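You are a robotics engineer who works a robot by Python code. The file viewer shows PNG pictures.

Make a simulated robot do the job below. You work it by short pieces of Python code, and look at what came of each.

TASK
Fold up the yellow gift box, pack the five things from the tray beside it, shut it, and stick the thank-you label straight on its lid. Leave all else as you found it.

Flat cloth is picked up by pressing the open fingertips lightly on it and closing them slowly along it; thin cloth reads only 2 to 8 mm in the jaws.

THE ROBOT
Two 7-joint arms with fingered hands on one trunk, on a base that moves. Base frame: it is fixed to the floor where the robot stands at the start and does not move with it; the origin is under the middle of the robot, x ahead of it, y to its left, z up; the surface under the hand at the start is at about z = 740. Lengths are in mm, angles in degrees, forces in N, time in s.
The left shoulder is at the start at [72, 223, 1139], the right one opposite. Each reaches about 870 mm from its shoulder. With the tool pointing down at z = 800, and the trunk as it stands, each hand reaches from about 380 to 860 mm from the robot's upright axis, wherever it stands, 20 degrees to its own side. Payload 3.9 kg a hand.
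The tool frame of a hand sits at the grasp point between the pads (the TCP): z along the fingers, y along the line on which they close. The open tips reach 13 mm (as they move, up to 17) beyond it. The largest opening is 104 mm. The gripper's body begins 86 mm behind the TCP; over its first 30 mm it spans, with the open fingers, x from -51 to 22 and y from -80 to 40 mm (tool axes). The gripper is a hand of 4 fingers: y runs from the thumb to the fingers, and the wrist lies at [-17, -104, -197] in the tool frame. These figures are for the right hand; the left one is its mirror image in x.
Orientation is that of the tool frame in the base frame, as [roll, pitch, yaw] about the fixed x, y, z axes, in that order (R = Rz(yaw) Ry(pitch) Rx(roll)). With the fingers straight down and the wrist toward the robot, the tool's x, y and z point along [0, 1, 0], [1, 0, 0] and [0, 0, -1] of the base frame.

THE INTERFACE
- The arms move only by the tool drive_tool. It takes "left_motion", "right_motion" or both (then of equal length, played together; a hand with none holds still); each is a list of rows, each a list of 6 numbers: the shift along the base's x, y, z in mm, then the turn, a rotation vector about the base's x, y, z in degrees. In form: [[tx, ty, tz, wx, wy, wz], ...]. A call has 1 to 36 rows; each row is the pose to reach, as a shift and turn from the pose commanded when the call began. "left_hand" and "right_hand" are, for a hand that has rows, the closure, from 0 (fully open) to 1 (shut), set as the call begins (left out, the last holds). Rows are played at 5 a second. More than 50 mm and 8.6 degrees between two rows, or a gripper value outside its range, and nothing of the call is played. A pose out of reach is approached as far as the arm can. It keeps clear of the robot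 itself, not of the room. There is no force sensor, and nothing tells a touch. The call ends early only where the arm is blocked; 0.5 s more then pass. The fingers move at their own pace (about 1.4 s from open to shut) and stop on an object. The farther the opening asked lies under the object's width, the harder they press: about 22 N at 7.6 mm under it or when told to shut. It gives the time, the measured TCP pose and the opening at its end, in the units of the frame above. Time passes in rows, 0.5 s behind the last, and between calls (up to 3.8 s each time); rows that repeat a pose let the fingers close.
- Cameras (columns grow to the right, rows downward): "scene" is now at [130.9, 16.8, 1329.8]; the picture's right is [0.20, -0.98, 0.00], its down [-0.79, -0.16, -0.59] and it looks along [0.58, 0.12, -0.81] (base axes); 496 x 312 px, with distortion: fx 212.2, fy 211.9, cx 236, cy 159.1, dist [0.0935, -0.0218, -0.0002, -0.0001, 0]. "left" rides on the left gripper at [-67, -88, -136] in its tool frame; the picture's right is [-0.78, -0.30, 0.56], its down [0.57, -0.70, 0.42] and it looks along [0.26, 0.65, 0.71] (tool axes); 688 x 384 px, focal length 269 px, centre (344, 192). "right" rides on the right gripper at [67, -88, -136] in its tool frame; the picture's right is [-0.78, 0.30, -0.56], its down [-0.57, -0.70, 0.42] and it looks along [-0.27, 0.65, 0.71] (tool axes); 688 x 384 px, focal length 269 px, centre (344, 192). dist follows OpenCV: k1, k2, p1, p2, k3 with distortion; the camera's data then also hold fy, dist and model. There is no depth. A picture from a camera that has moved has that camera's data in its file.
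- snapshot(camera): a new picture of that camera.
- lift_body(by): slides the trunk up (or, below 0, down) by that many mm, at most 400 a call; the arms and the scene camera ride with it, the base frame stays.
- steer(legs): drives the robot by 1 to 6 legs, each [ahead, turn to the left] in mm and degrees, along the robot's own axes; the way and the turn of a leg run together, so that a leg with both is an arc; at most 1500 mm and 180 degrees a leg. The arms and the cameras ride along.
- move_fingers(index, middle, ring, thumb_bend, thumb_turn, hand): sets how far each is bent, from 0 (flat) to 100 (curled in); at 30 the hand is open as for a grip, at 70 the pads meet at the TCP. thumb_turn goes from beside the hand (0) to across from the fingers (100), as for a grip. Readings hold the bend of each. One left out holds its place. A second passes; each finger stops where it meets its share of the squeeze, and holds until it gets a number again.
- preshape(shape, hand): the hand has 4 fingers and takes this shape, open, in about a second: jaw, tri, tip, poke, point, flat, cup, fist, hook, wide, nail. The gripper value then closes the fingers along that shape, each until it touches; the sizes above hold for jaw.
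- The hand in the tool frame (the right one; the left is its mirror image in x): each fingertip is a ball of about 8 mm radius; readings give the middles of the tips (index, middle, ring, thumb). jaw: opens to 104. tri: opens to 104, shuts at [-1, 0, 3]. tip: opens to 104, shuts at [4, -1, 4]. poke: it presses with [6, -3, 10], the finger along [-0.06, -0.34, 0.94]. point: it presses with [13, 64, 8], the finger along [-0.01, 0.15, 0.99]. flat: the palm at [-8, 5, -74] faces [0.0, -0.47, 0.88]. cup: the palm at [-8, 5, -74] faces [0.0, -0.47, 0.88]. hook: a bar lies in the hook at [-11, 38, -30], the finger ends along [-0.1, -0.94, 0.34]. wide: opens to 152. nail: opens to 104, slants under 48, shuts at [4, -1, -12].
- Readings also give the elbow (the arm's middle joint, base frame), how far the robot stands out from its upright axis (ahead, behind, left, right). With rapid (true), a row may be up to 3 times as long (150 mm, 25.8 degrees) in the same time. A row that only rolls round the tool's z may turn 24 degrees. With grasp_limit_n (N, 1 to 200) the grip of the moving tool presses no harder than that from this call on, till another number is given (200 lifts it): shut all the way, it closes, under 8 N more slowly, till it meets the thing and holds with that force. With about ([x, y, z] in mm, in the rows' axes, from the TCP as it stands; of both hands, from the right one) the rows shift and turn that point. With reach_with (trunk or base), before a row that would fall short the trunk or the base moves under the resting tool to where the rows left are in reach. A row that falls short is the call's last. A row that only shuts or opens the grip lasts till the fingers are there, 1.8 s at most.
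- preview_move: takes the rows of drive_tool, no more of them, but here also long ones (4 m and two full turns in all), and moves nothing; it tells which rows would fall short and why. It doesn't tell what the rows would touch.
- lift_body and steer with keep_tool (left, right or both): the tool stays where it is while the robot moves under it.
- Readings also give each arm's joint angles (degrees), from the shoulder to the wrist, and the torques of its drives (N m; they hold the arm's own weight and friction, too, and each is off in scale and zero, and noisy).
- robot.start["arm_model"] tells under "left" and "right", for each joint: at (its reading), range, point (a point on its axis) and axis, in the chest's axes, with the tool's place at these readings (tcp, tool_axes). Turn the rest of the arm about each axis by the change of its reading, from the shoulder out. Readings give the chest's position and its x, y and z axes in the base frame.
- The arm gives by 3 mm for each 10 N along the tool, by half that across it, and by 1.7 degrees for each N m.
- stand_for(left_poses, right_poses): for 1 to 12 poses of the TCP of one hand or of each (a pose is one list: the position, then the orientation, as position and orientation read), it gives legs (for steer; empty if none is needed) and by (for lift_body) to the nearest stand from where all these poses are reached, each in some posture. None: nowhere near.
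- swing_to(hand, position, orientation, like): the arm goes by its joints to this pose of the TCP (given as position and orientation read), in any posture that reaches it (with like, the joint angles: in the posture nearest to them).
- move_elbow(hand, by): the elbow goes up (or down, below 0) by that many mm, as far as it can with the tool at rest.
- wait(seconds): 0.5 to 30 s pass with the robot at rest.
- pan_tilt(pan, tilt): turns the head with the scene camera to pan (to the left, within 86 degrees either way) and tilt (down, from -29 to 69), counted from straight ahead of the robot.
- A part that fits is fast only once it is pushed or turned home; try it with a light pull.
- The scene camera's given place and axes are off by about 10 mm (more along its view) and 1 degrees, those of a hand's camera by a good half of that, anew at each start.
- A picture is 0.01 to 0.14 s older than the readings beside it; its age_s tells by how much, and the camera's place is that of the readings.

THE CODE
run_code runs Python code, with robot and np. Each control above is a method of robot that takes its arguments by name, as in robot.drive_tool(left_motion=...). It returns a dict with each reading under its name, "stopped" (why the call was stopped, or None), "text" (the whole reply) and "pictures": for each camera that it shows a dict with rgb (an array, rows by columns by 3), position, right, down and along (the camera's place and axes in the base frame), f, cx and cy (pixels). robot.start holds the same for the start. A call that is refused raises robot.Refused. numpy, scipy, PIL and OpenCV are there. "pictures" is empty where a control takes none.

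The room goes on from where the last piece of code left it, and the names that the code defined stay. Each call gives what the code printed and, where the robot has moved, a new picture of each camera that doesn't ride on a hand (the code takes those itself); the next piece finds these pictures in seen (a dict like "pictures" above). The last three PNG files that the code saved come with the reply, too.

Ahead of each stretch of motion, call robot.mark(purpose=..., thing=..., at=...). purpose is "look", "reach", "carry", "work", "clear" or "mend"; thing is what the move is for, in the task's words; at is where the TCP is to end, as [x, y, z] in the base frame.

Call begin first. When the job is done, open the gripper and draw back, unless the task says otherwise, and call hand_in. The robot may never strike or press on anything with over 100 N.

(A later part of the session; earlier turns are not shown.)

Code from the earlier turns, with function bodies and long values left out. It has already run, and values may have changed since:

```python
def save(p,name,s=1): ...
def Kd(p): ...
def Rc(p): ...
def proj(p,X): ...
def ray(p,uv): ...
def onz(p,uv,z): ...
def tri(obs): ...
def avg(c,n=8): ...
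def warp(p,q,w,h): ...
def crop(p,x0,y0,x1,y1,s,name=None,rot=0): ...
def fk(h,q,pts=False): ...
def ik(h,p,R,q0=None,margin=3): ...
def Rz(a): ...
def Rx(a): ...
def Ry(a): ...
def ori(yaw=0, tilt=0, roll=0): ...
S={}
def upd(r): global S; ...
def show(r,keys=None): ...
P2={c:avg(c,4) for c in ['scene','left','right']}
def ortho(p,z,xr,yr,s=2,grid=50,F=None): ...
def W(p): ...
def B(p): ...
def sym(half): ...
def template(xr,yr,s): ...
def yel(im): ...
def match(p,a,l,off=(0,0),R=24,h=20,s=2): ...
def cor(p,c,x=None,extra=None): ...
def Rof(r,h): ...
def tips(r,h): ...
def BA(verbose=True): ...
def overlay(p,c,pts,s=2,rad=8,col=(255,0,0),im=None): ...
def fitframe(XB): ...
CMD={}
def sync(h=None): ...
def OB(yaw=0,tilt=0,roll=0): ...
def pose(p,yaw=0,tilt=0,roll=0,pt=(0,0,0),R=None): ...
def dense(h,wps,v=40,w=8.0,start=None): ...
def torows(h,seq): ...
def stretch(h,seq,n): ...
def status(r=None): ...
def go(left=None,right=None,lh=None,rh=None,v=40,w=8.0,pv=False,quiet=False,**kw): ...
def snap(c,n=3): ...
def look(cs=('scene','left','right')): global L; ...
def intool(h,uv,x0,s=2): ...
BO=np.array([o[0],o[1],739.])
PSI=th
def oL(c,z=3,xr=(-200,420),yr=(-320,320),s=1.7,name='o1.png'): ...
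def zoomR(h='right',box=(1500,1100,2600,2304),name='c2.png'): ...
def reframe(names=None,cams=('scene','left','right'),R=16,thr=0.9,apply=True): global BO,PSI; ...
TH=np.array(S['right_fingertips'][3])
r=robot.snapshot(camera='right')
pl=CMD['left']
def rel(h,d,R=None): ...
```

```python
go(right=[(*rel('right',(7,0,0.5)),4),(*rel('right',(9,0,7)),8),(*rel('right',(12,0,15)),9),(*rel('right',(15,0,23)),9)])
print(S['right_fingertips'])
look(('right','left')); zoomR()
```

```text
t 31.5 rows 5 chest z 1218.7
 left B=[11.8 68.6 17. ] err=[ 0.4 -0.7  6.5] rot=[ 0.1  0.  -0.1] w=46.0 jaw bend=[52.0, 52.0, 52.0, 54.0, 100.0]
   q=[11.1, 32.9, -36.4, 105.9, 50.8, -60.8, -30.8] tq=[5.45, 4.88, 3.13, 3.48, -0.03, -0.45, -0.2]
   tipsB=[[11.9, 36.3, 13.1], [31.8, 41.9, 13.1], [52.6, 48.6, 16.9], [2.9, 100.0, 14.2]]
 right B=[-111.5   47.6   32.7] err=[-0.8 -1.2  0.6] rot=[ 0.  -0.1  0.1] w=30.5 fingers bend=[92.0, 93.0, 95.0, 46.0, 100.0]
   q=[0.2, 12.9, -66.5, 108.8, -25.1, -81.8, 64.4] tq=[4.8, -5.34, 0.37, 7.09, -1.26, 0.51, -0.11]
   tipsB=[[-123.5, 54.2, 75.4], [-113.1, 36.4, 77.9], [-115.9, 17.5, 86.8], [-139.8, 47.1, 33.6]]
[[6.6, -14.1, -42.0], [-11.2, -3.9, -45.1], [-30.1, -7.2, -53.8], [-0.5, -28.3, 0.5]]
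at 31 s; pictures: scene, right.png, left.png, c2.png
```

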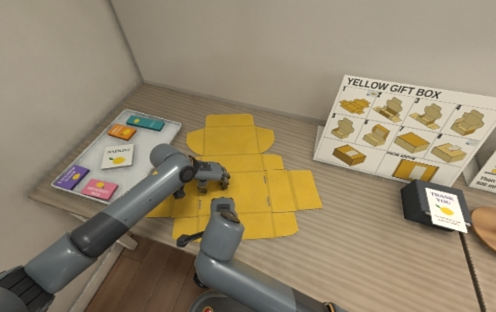

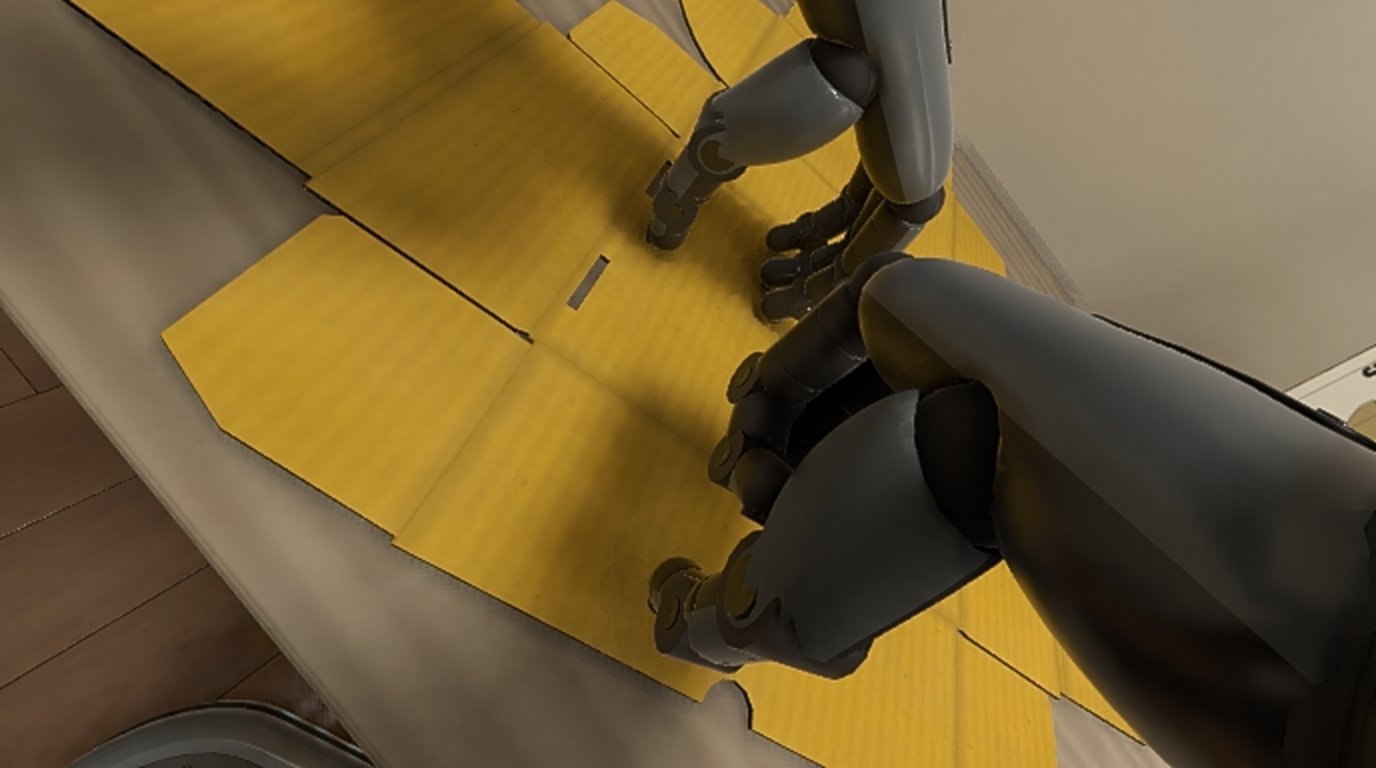

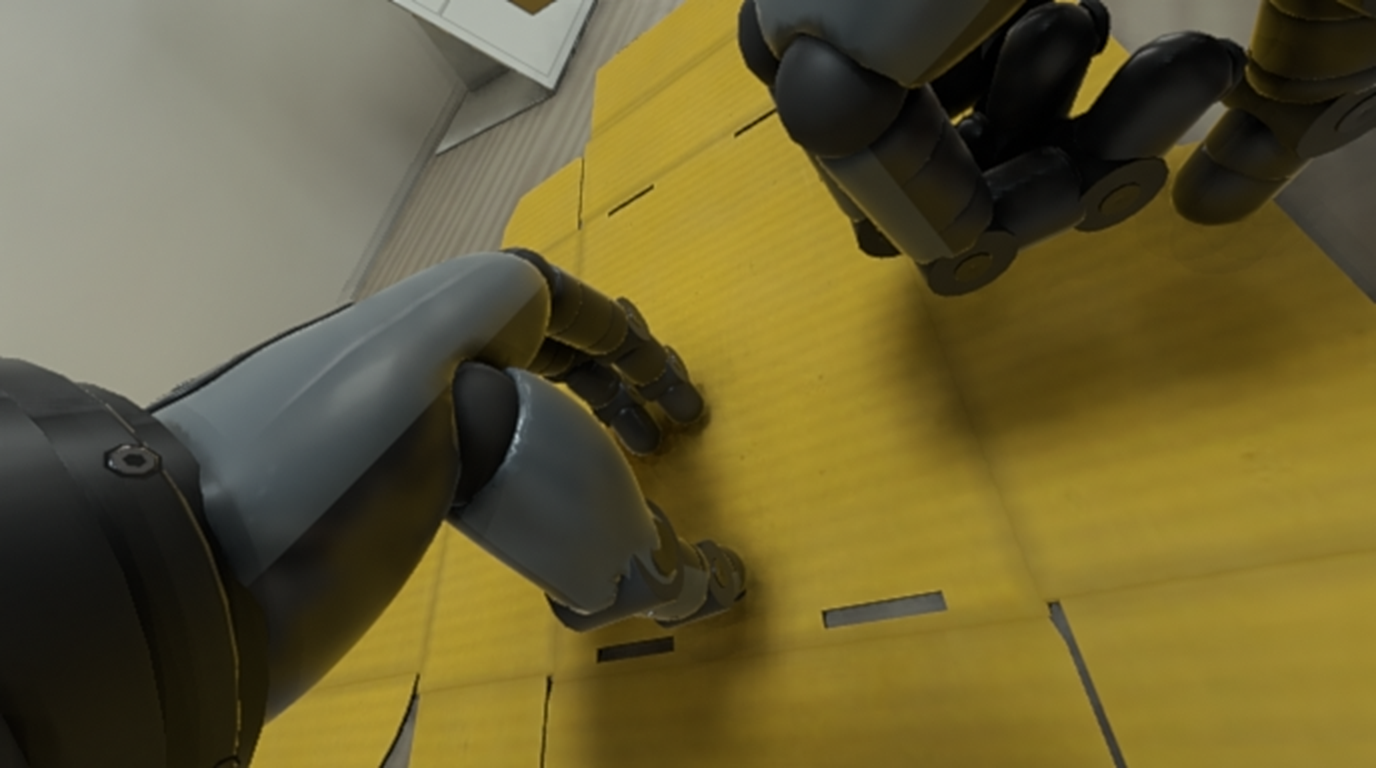

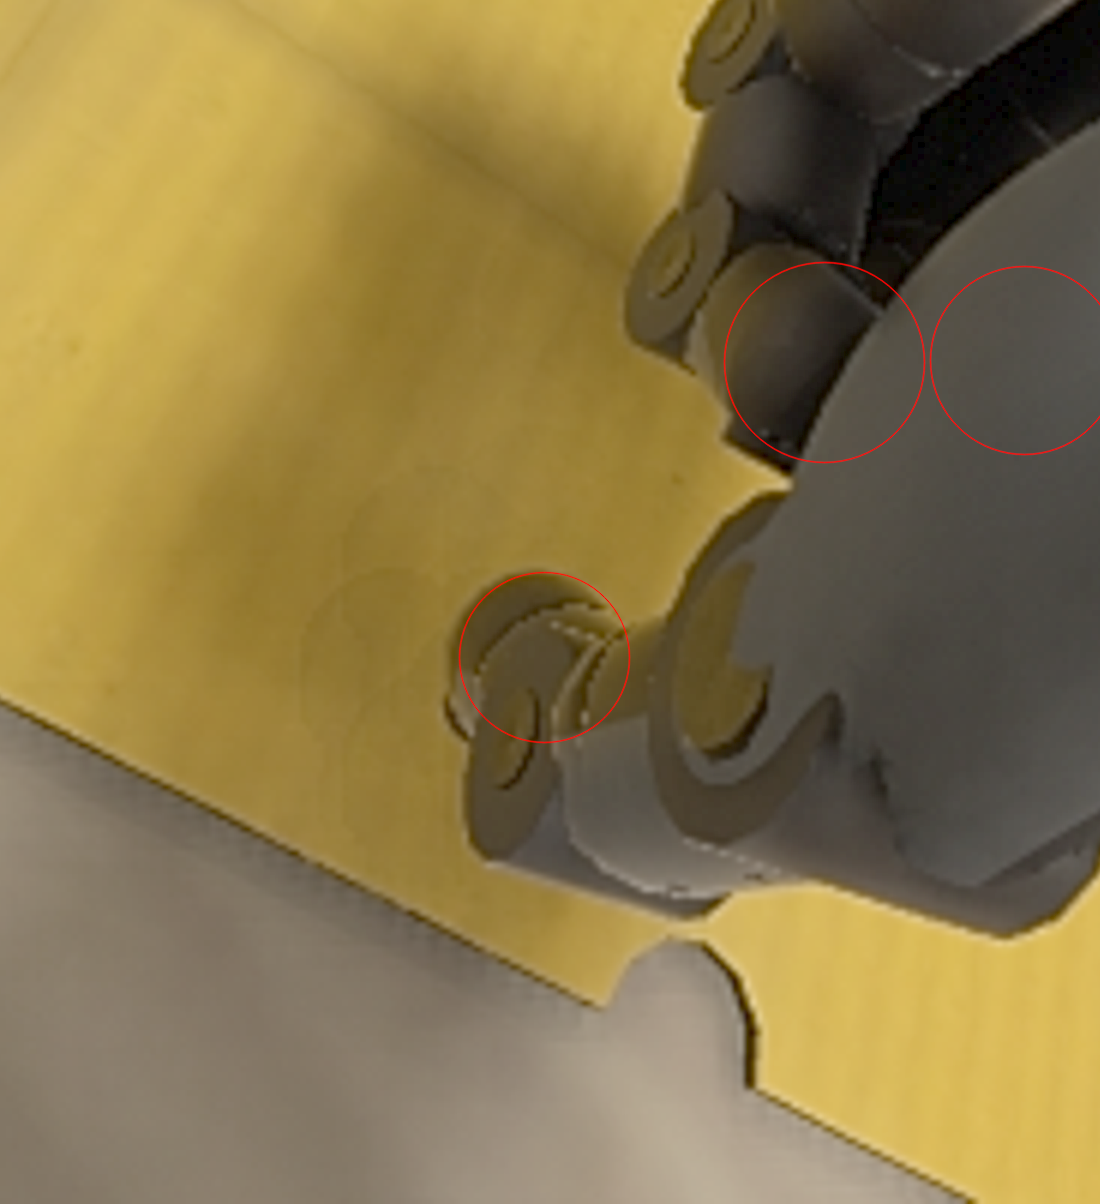

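```python
reframe(R=14); print(BO,PSI)
q=cor(P2['scene'],'scene')
TA=-10.0
def T(p): return np.asarray(p,float)@Rz(TA)
def Tinv(p): return np.asarray(p,float)@Rz(TA).T
save(ortho(q,739,(200,1000),(-200,1150),1.1,F=Tinv),'o1.png')
save(ortho(cor(L['right'],'right'),739,(240,480),(350,800),3,F=Tinv,grid=20),'o2.png')
print(T(BO),T(S['chest position']))
```

```text
frame shift [3.6 0.7] turn 0.47 n 24 of 26 rms 1.43
[578.44116419 403.1958367  739.        ] 12.713827144666046
[499.63912087 497.51564001 739.        ] [  55.80839146  333.66007169 1218.7       ]
at 31 s; pictures: o1.png, o2.png
```

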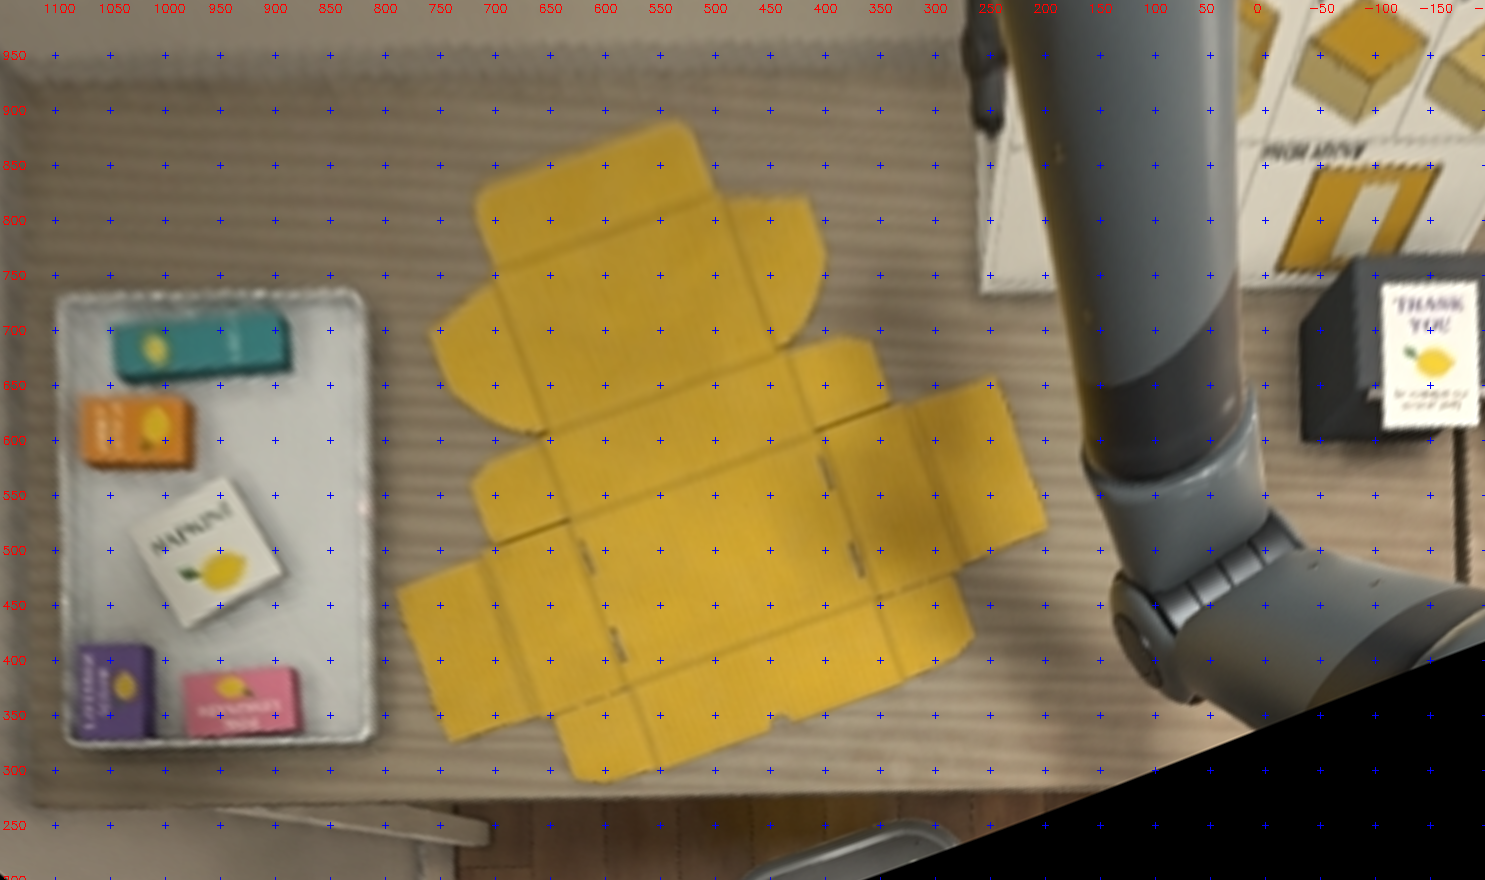

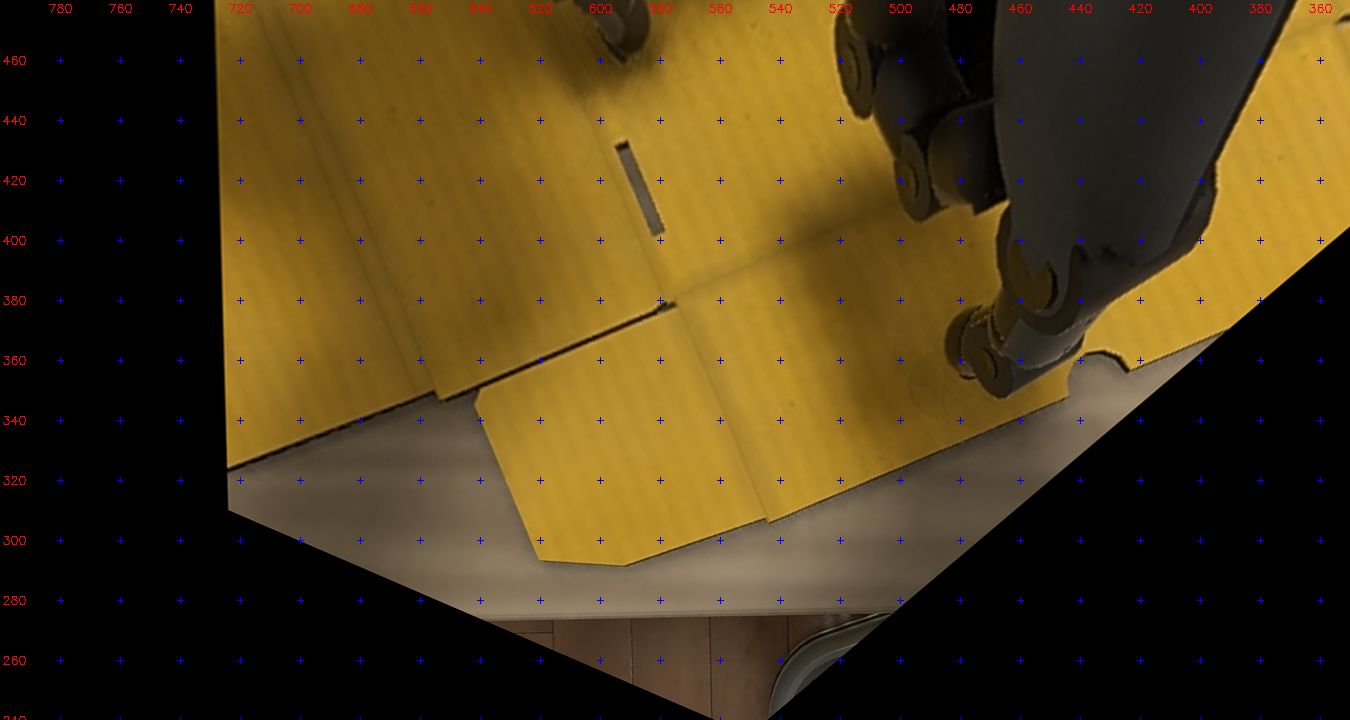

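```python
TA=-9.0
def basepose(r=None):
    r=r or S; ax=r['chest axes'][0]
    return np.array([*r['chest position'][:2],0.]),np.degrees(np.arctan2(ax[1],ax[0]))
def steer(legs,**kw):
    o0,h0=basepose(); r=upd(robot.steer(legs=legs,**kw)); o1,h1=basepose()
    for h in CMD:
        if kw.get('keep_tool') in (h,'both'): continue
        p,R=CMD[h]; CMD[h]=(Rz(h1-h0)@(p-o0)+o1,Rz(h1-h0)@R)
    print('steer t',r['time_s'],'stopped',r['stopped'],'base T',T(o1).round(1),round(h1-TA,2)); return r
def rpose(p,yaw=0,tilt=0,roll=0,pt=(0,0,0)):
    o,h=basepose(); R=Rz(h)@ori(yaw,tilt,roll)
    return (o+Rz(h)@np.array(p,float)+[0,0,739]-R@np.array(pt,float),R)
TH=np.array(S['right_fingertips'][3])
robot.mark(purpose='reach',thing='yellow gift box: back wall panel, to slide the blank to the table edge',at=W((125,60,30)).round().tolist())
go(left=[(*rel('left',(0,0,25)),25),pose((50,100,70),-70)],right=[rel('right',(0,0,15)),rpose((300,-20,60),0,15,pt=TH)],v=30,lh=0.0,quiet=True)
steer([[-70,TA-basepose()[1]]])
upd(robot.preshape(shape='wide',hand='left')); print(S['left_fingertips'])
status()
go(left=[pose((125,60,30),-93)],pv=True)
look(('scene',))
```

```text
steer t 34.5 stopped None base T [ -6.3 321.8   0. ] 0.12
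[[-14.5, 80.6, -13.8], [11.0, 81.3, -11.0], [36.3, 80.1, -13.9], [-0.5, -84.0, -13.9]]
 left B=[-17.4 -43.4  72.3] err=[0.5 1.  2.3] rot=[-0.   0.1 -0.1] w=149.5 wide bend=[15.0, 17.0, 15.0, 0.0, 96.0]
   q=[15.3, 36.5, -30.1, 107.5, 57.0, -66.2, -28.9] tq=[11.03, 5.03, 6.82, 7.02, -0.27, 0.5, -0.08]
   tipsB=[[-28.4, -124.6, 86.1], [-2.9, -124.2, 83.3], [22.3, -121.9, 86.1], [-21.5, 40.5, 86.2]]
 right B=[-242.9 -104.3   65.8] err=[ 0.5 -1.9 -2. ] rot=[ 0.2  0.1 -0. ] w=30.4 fingers bend=[92.0, 93.0, 95.0, 45.0, 100.0]
   q=[-9.7, 31.1, -71.2, 121.3, -49.7, -74.4, 79.1] tq=[2.29, -1.94, 0.2, 7.34, -1.36, 0.33, -0.09]
   tipsB=[[-263.1, -89.3, 102.8], [-261.2, -109.2, 108.4], [-273.2, -124.7, 115.9], [-268.3, -94.7, 58.1]]
5 rows: every row is in reach
left fingertips at the last pose, as now bent (base frame): [[686.0, 407.0, 784.0], [712.0, 412.0, 782.0], [737.0, 417.0, 784.0], [673.0, 572.0, 785.0]]
at 35 s; pictures: scene, scene.png
```

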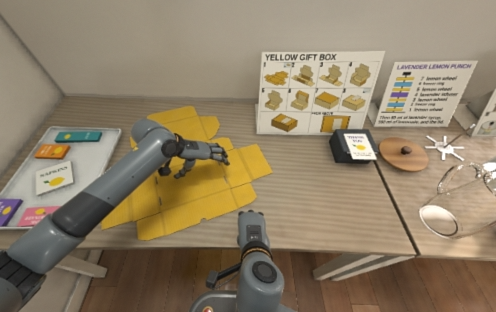

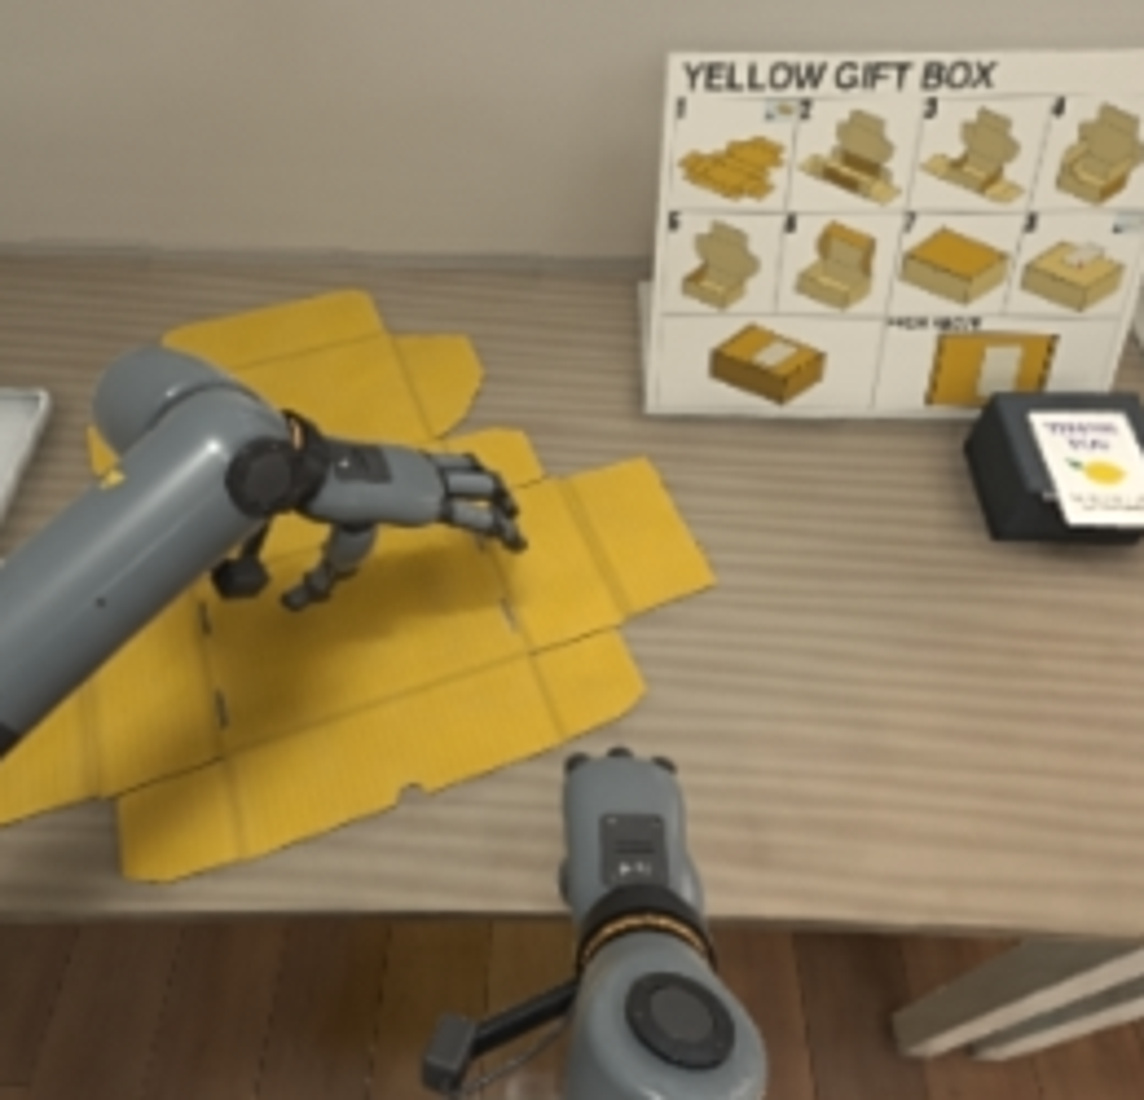

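```python
go(left=[(*pose((110,52,35),-91),35),(*pose((122,60,6),-93),16),(*pose((122,60,-7),-93),5)])
print(S['left_fingertips'])
look(('scene','left'))
```

```text
t 38.1 rows 11 chest z 1217.2
 left B=[123.6  59.5  -2. ] err=[ 1.6 -0.5  5. ] rot=[-0.2 -0.1 -0. ] w=151.7 wide bend=[14.0, 16.0, 12.0, 0.0, 96.0]
   q=[31.9, 34.8, -24.7, 61.0, 79.2, -67.2, -70.8] tq=[13.12, 8.15, 5.05, 4.83, -0.05, 0.16, -0.2]
   tipsB=[[104.0, -22.4, 12.4], [130.1, -24.0, 11.7], [156.2, -26.0, 14.7], [127.5, 143.4, 11.6]]
 right B=[-243.4 -104.2   66. ] err=[-0.1 -1.8 -1.8] rot=[ 0.2  0.1 -0. ] w=30.4 fingers bend=[92.0, 93.0, 95.0, 45.0, 100.0]
   q=[-9.7, 31.1, -71.2, 121.3, -49.7, -74.3, 79.2] tq=[2.24, -1.81, 0.13, 7.44, -1.4, 0.32, -0.11]
   tipsB=[[-263.7, -89.1, 103.0], [-261.8, -109.0, 108.6], [-273.8, -124.6, 116.1], [-268.9, -94.6, 58.3]]
[[-15.2, 82.8, -14.1], [10.9, 83.1, -13.4], [37.1, 83.7, -16.3], [-0.5, -84.0, -13.9]]
at 38 s; pictures: scene, scene.png, left.png
```

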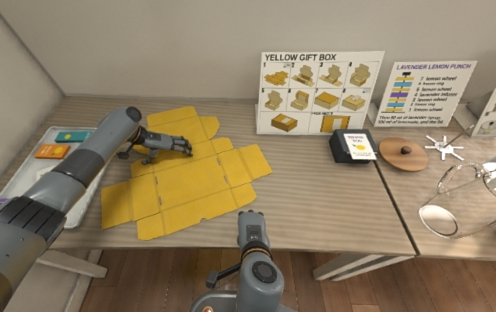

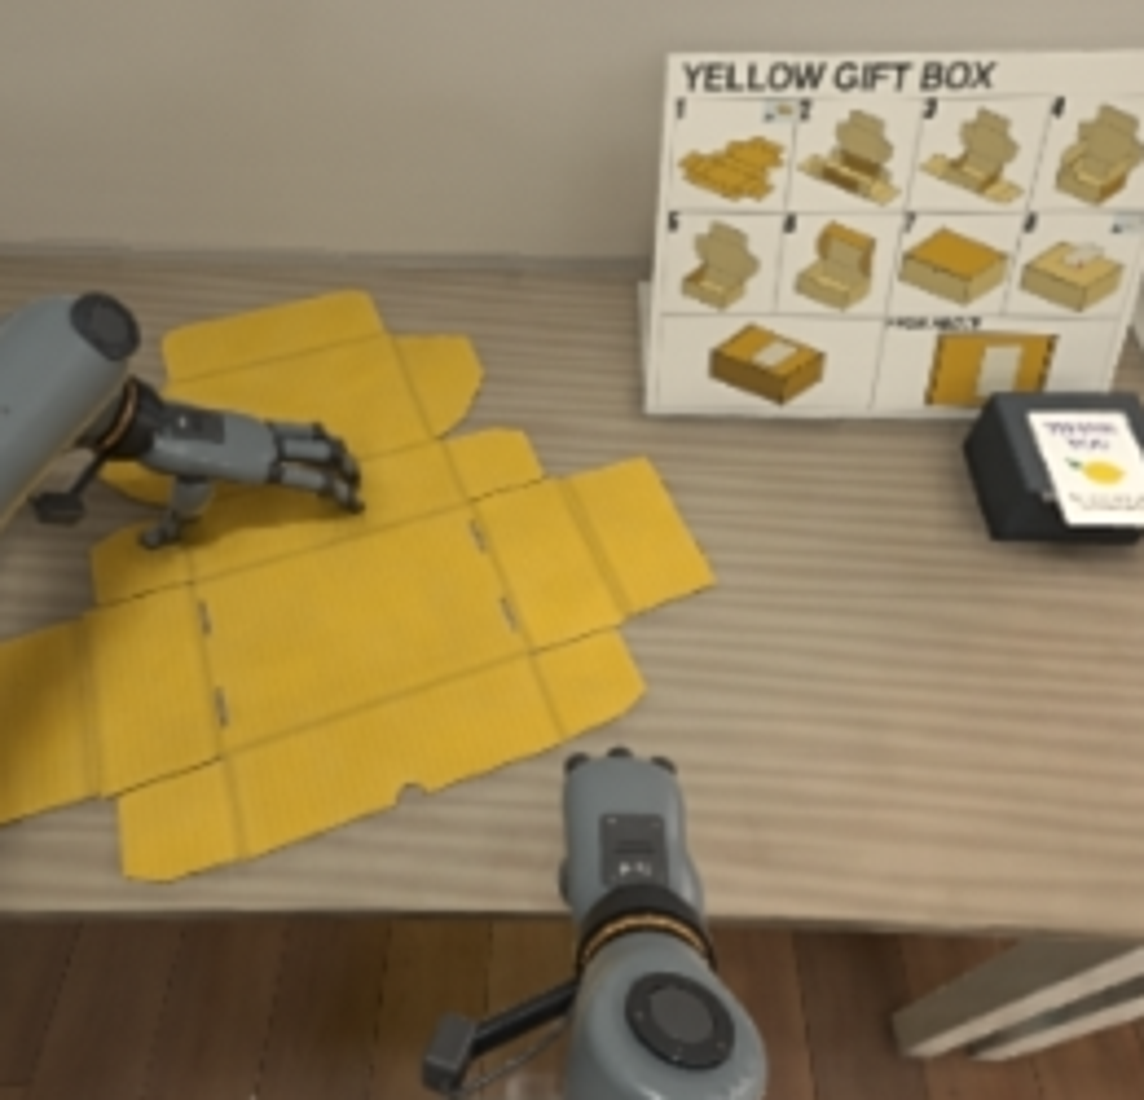

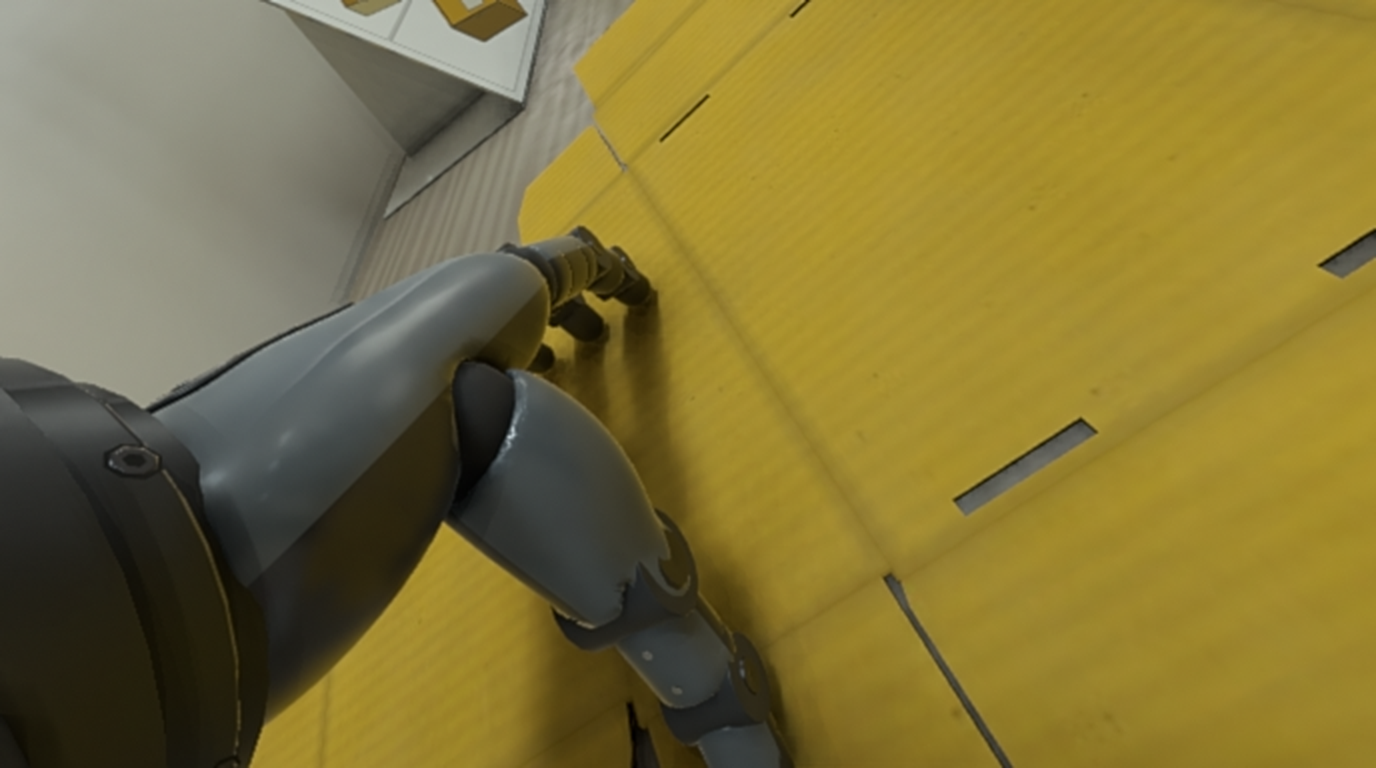

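```python
robot.mark(purpose='carry',thing='yellow gift box blank: slide to the table edge',at=Tinv((453,440,733)).round().tolist())
go(left=[rel('left',(0,0,-2))],quiet=True)
o0,h0=basepose()
steer([[-128,0]])
o1,h1=basepose(); BO=Rz(h1-h0)@(BO-o0)+o1; PSI+=h1-h0
look(('scene',)); reframe(R=14); print(T(BO),PSI-TA); status()
```

```text
steer t 40.4 stopped None base T [-136.9  323.1    0. ] 0.21
code18:14: RuntimeWarning: Mean of empty slice.
  a=A[keep]-A[keep].mean(0); y=Y[keep]-Y[keep].mean(0); th=np.arctan2((a[:,0]*y[:,1]-a[:,1]*y[:,0]).sum(),(a*y).sum())
numpy/_core/_methods.py:144: RuntimeWarning: invalid value encountered in scalar divide
  ret = ret.dtype.type(ret / rcount)
Traceback (most recent call last):
  File "code27", line 7, in <module>
    look(('scene',)); reframe(R=14); print(T(BO),PSI-TA); status()
                      ~~~~~~~^^^^^^
  File "code18", line 14, in reframe
    a=A[keep]-A[keep].mean(0); y=Y[keep]-Y[keep].mean(0); th=np.arctan2((a[:,0]*y[:,1]-a[:,1]*y[:,0]).sum(),(a*y).sum())
                                                                         ~^^^^^
IndexError: too many indices for array: array is 1-dimensional, but 2 were indexed
at 40 s; pictures: scene, scene.png
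```

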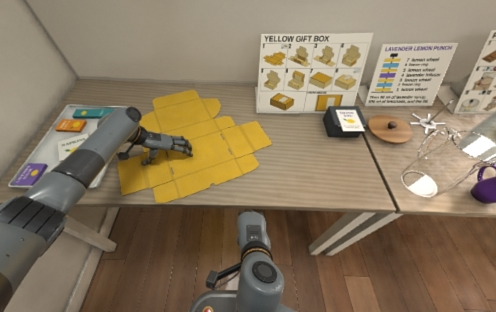

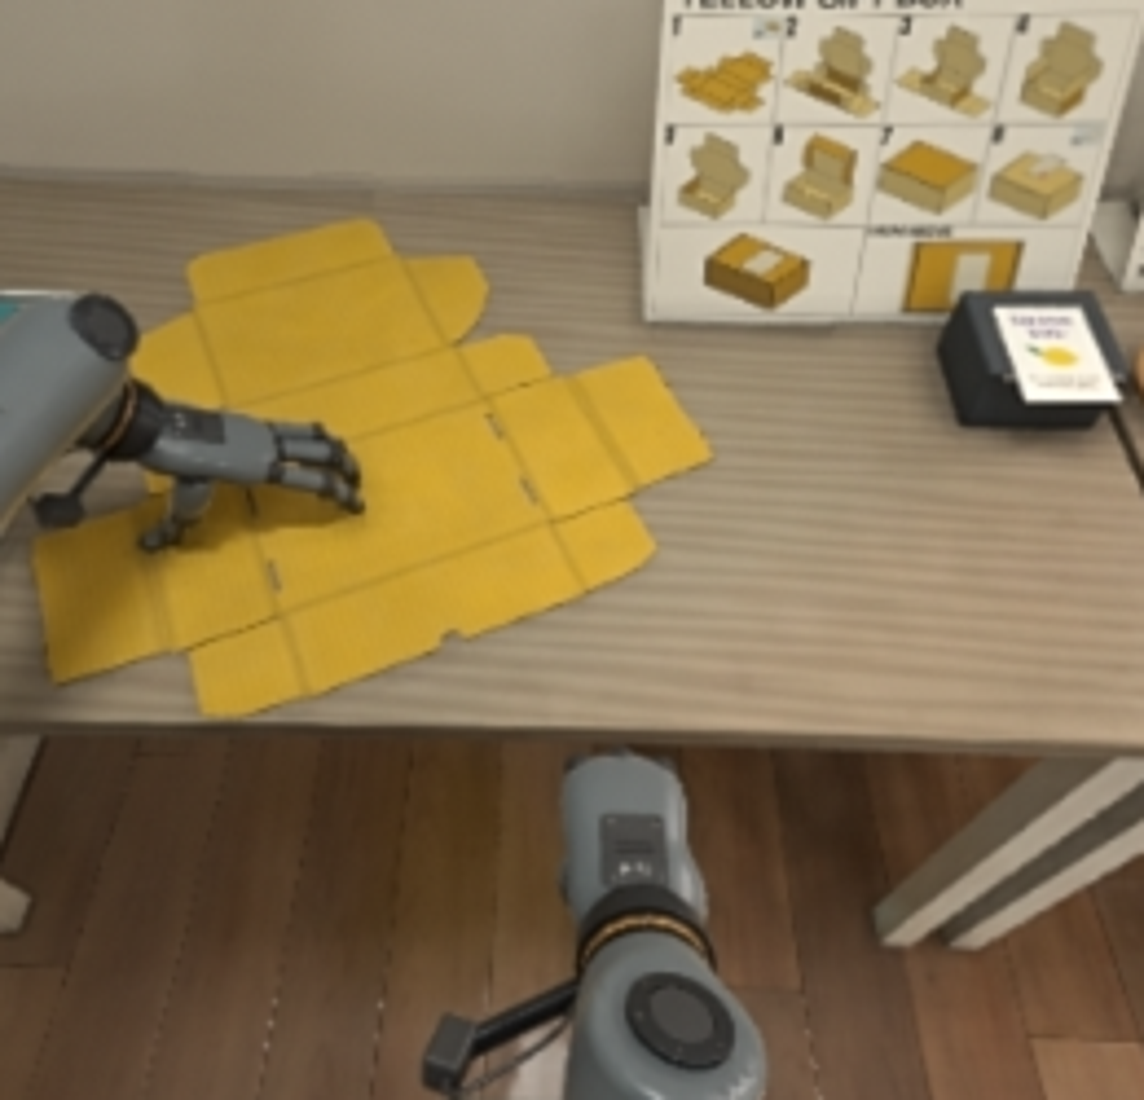

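```python
BO=Rz(h0-h1)@(BO-o1)+o0; PSI-=h1-h0
reframe(R=20); print(T(BO),PSI-TA); status(); print(S['left_fingertips'])
save(L['left'],'left.png',2); save(L['right'],'right.png',2); zoomR('left',(1300,500,2600,2304))
```

```text
frame shift [-11.6  -6.1] turn 2.82 n 28 of 33 rms 2.24
[499.70142437 478.79257385 739.        ] 24.529536416892974
 left B=[ 20.1 115.1  -3.1] err=[ 1.  -1.5  5.9] rot=[-0.5 -0.  -0. ] w=151.8 wide bend=[14.0, 16.0, 12.0, 0.0, 95.0]
   q=[31.8, 34.7, -24.5, 60.8, 79.4, -67.1, -71.2] tq=[11.7, 7.74, 4.11, 4.19, -0.41, 0.25, -0.26]
   tipsB=[[-3.4, 34.0, 12.5], [22.6, 31.4, 11.0], [48.6, 28.3, 14.0], [27.1, 199.7, 11.2]]
 right B=[-355.1  -28.7   65.9] err=[-1.6 -0.2 -1.9] rot=[ 0.1 -0.   0.2] w=30.4 fingers bend=[92.0, 93.0, 95.0, 45.0, 100.0]
   q=[-9.7, 31.1, -71.2, 121.3, -49.7, -74.3, 79.1] tq=[2.22, -2.3, 0.19, 7.45, -1.36, 0.32, -0.1]
   tipsB=[[-374.8, -12.7, 102.8], [-373.8, -32.7, 108.4], [-386.5, -47.7, 116.0], [-380.1, -18.0, 58.1]]
[[-15.3, 83.2, -14.9], [10.9, 83.1, -13.4], [37.1, 83.7, -16.3], [-1.5, -84.8, -15.0]]
at 40 s; pictures: left.png, right.png, c2.png
```

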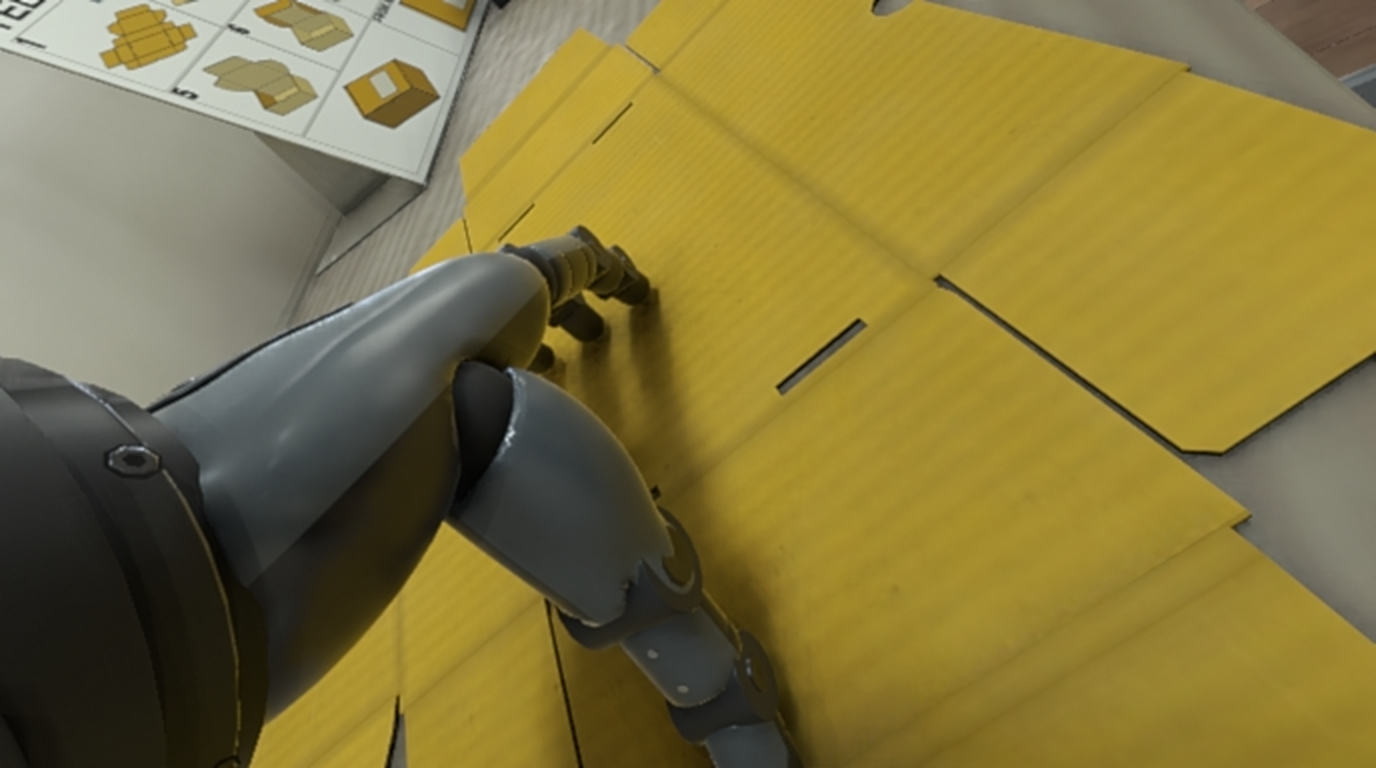

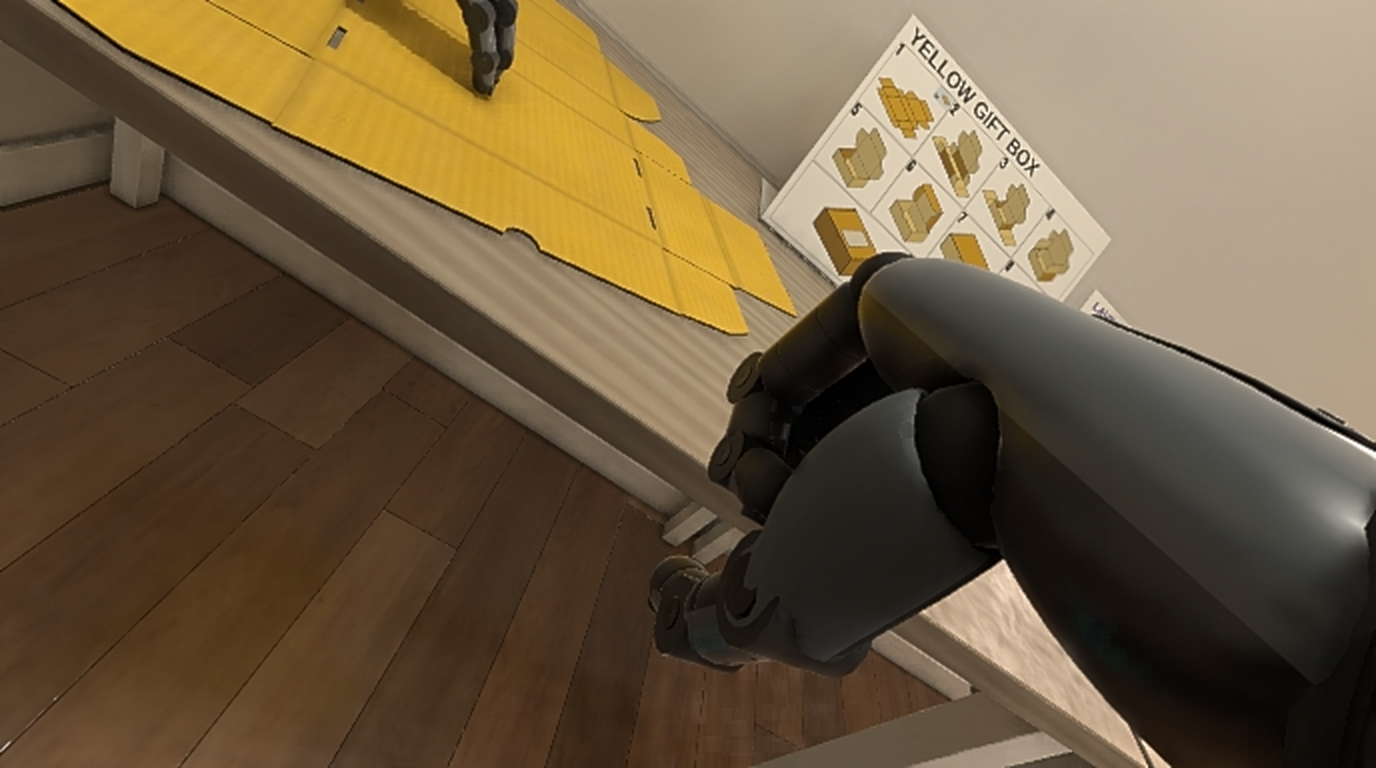

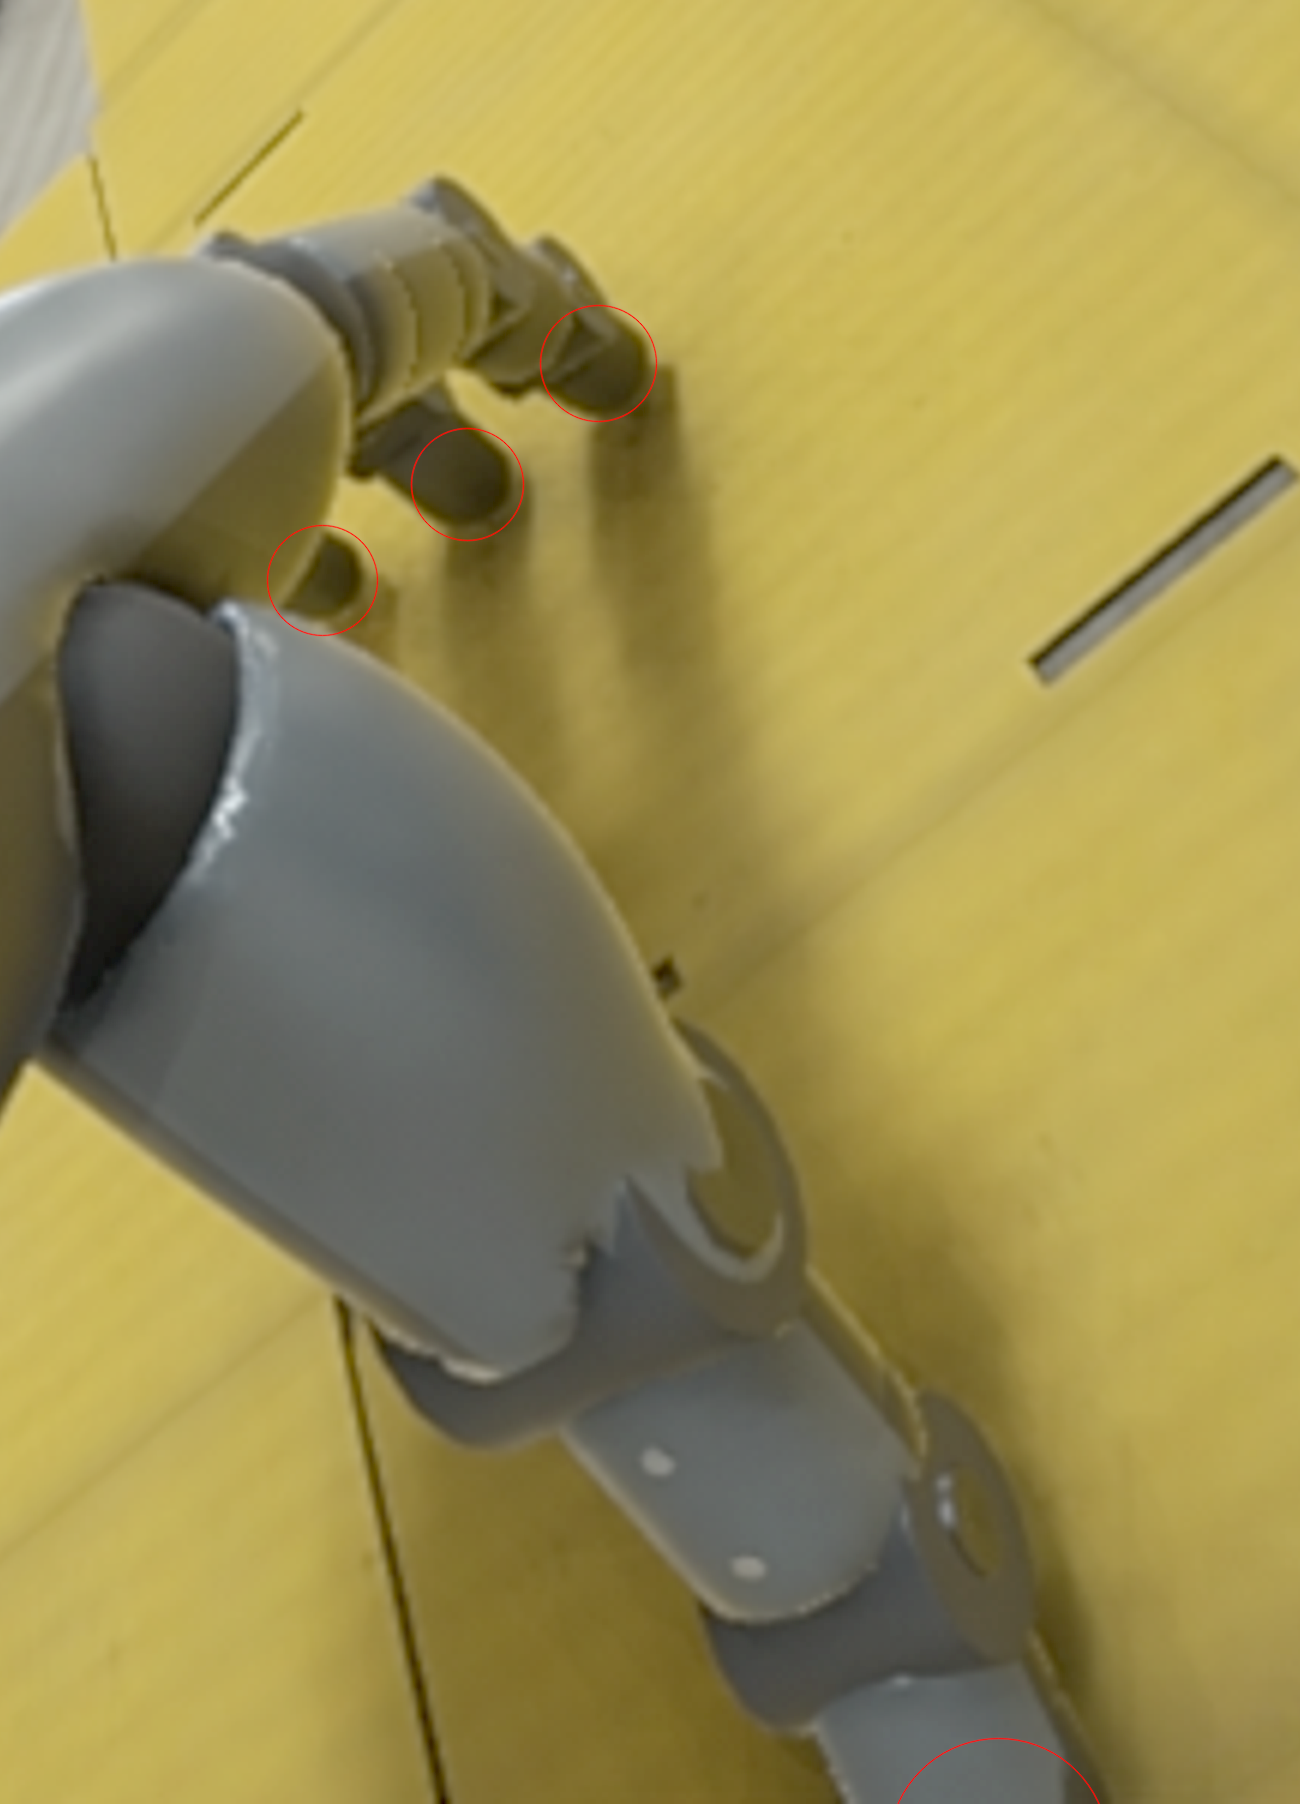

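```python
robot.mark(purpose='mend',thing='yellow gift box blank: put the finger pads on it',at=W((20,115,-10)).round().tolist())
upd(robot.move_fingers(index=0,middle=0,ring=0,hand='left')); print(S['left_fingertips'],S['left_bend']); status()
look(('right',)); zoomR('left',(1300,500,2600,2304))
```

```text
[[-16.7, 96.0, -23.6], [11.0, 95.4, -16.1], [37.4, 90.5, -18.1], [-1.5, -84.8, -15.0]] [0.0, 8.0, 6.0, 0.0, 94.0]
 left B=[ 20.1 114.7  -2.5] err=[ 1.  -1.9  6.5] rot=[-0.4 -0.3 -0.1] w=166.0 fingers bend=[0.0, 8.0, 6.0, 0.0, 94.0]
   q=[31.9, 34.8, -24.7, 61.1, 79.1, -67.1, -70.9] tq=[14.78, 7.93, 5.77, 5.21, 0.3, 0.05, -0.12]
   tipsB=[[-6.4, 21.1, 21.7], [21.3, 18.8, 14.3], [48.0, 21.0, 16.4], [27.1, 199.3, 11.9]]
 right B=[-354.8  -31.7   65.5] err=[-1.3 -3.2 -2.3] rot=[0.1 0.1 0.2] w=30.4 fingers bend=[92.0, 93.0, 95.0, 45.0, 100.0]
   q=[-9.7, 31.1, -71.2, 121.3, -49.7, -74.4, 79.1] tq=[2.31, -1.86, 0.18, 7.4, -1.38, 0.33, -0.1]
   tipsB=[[-374.4, -15.7, 102.5], [-373.4, -35.7, 108.1], [-386.1, -50.7, 115.6], [-379.8, -21.0, 57.7]]
at 42 s; pictures: scene, right.png, c2.png
```

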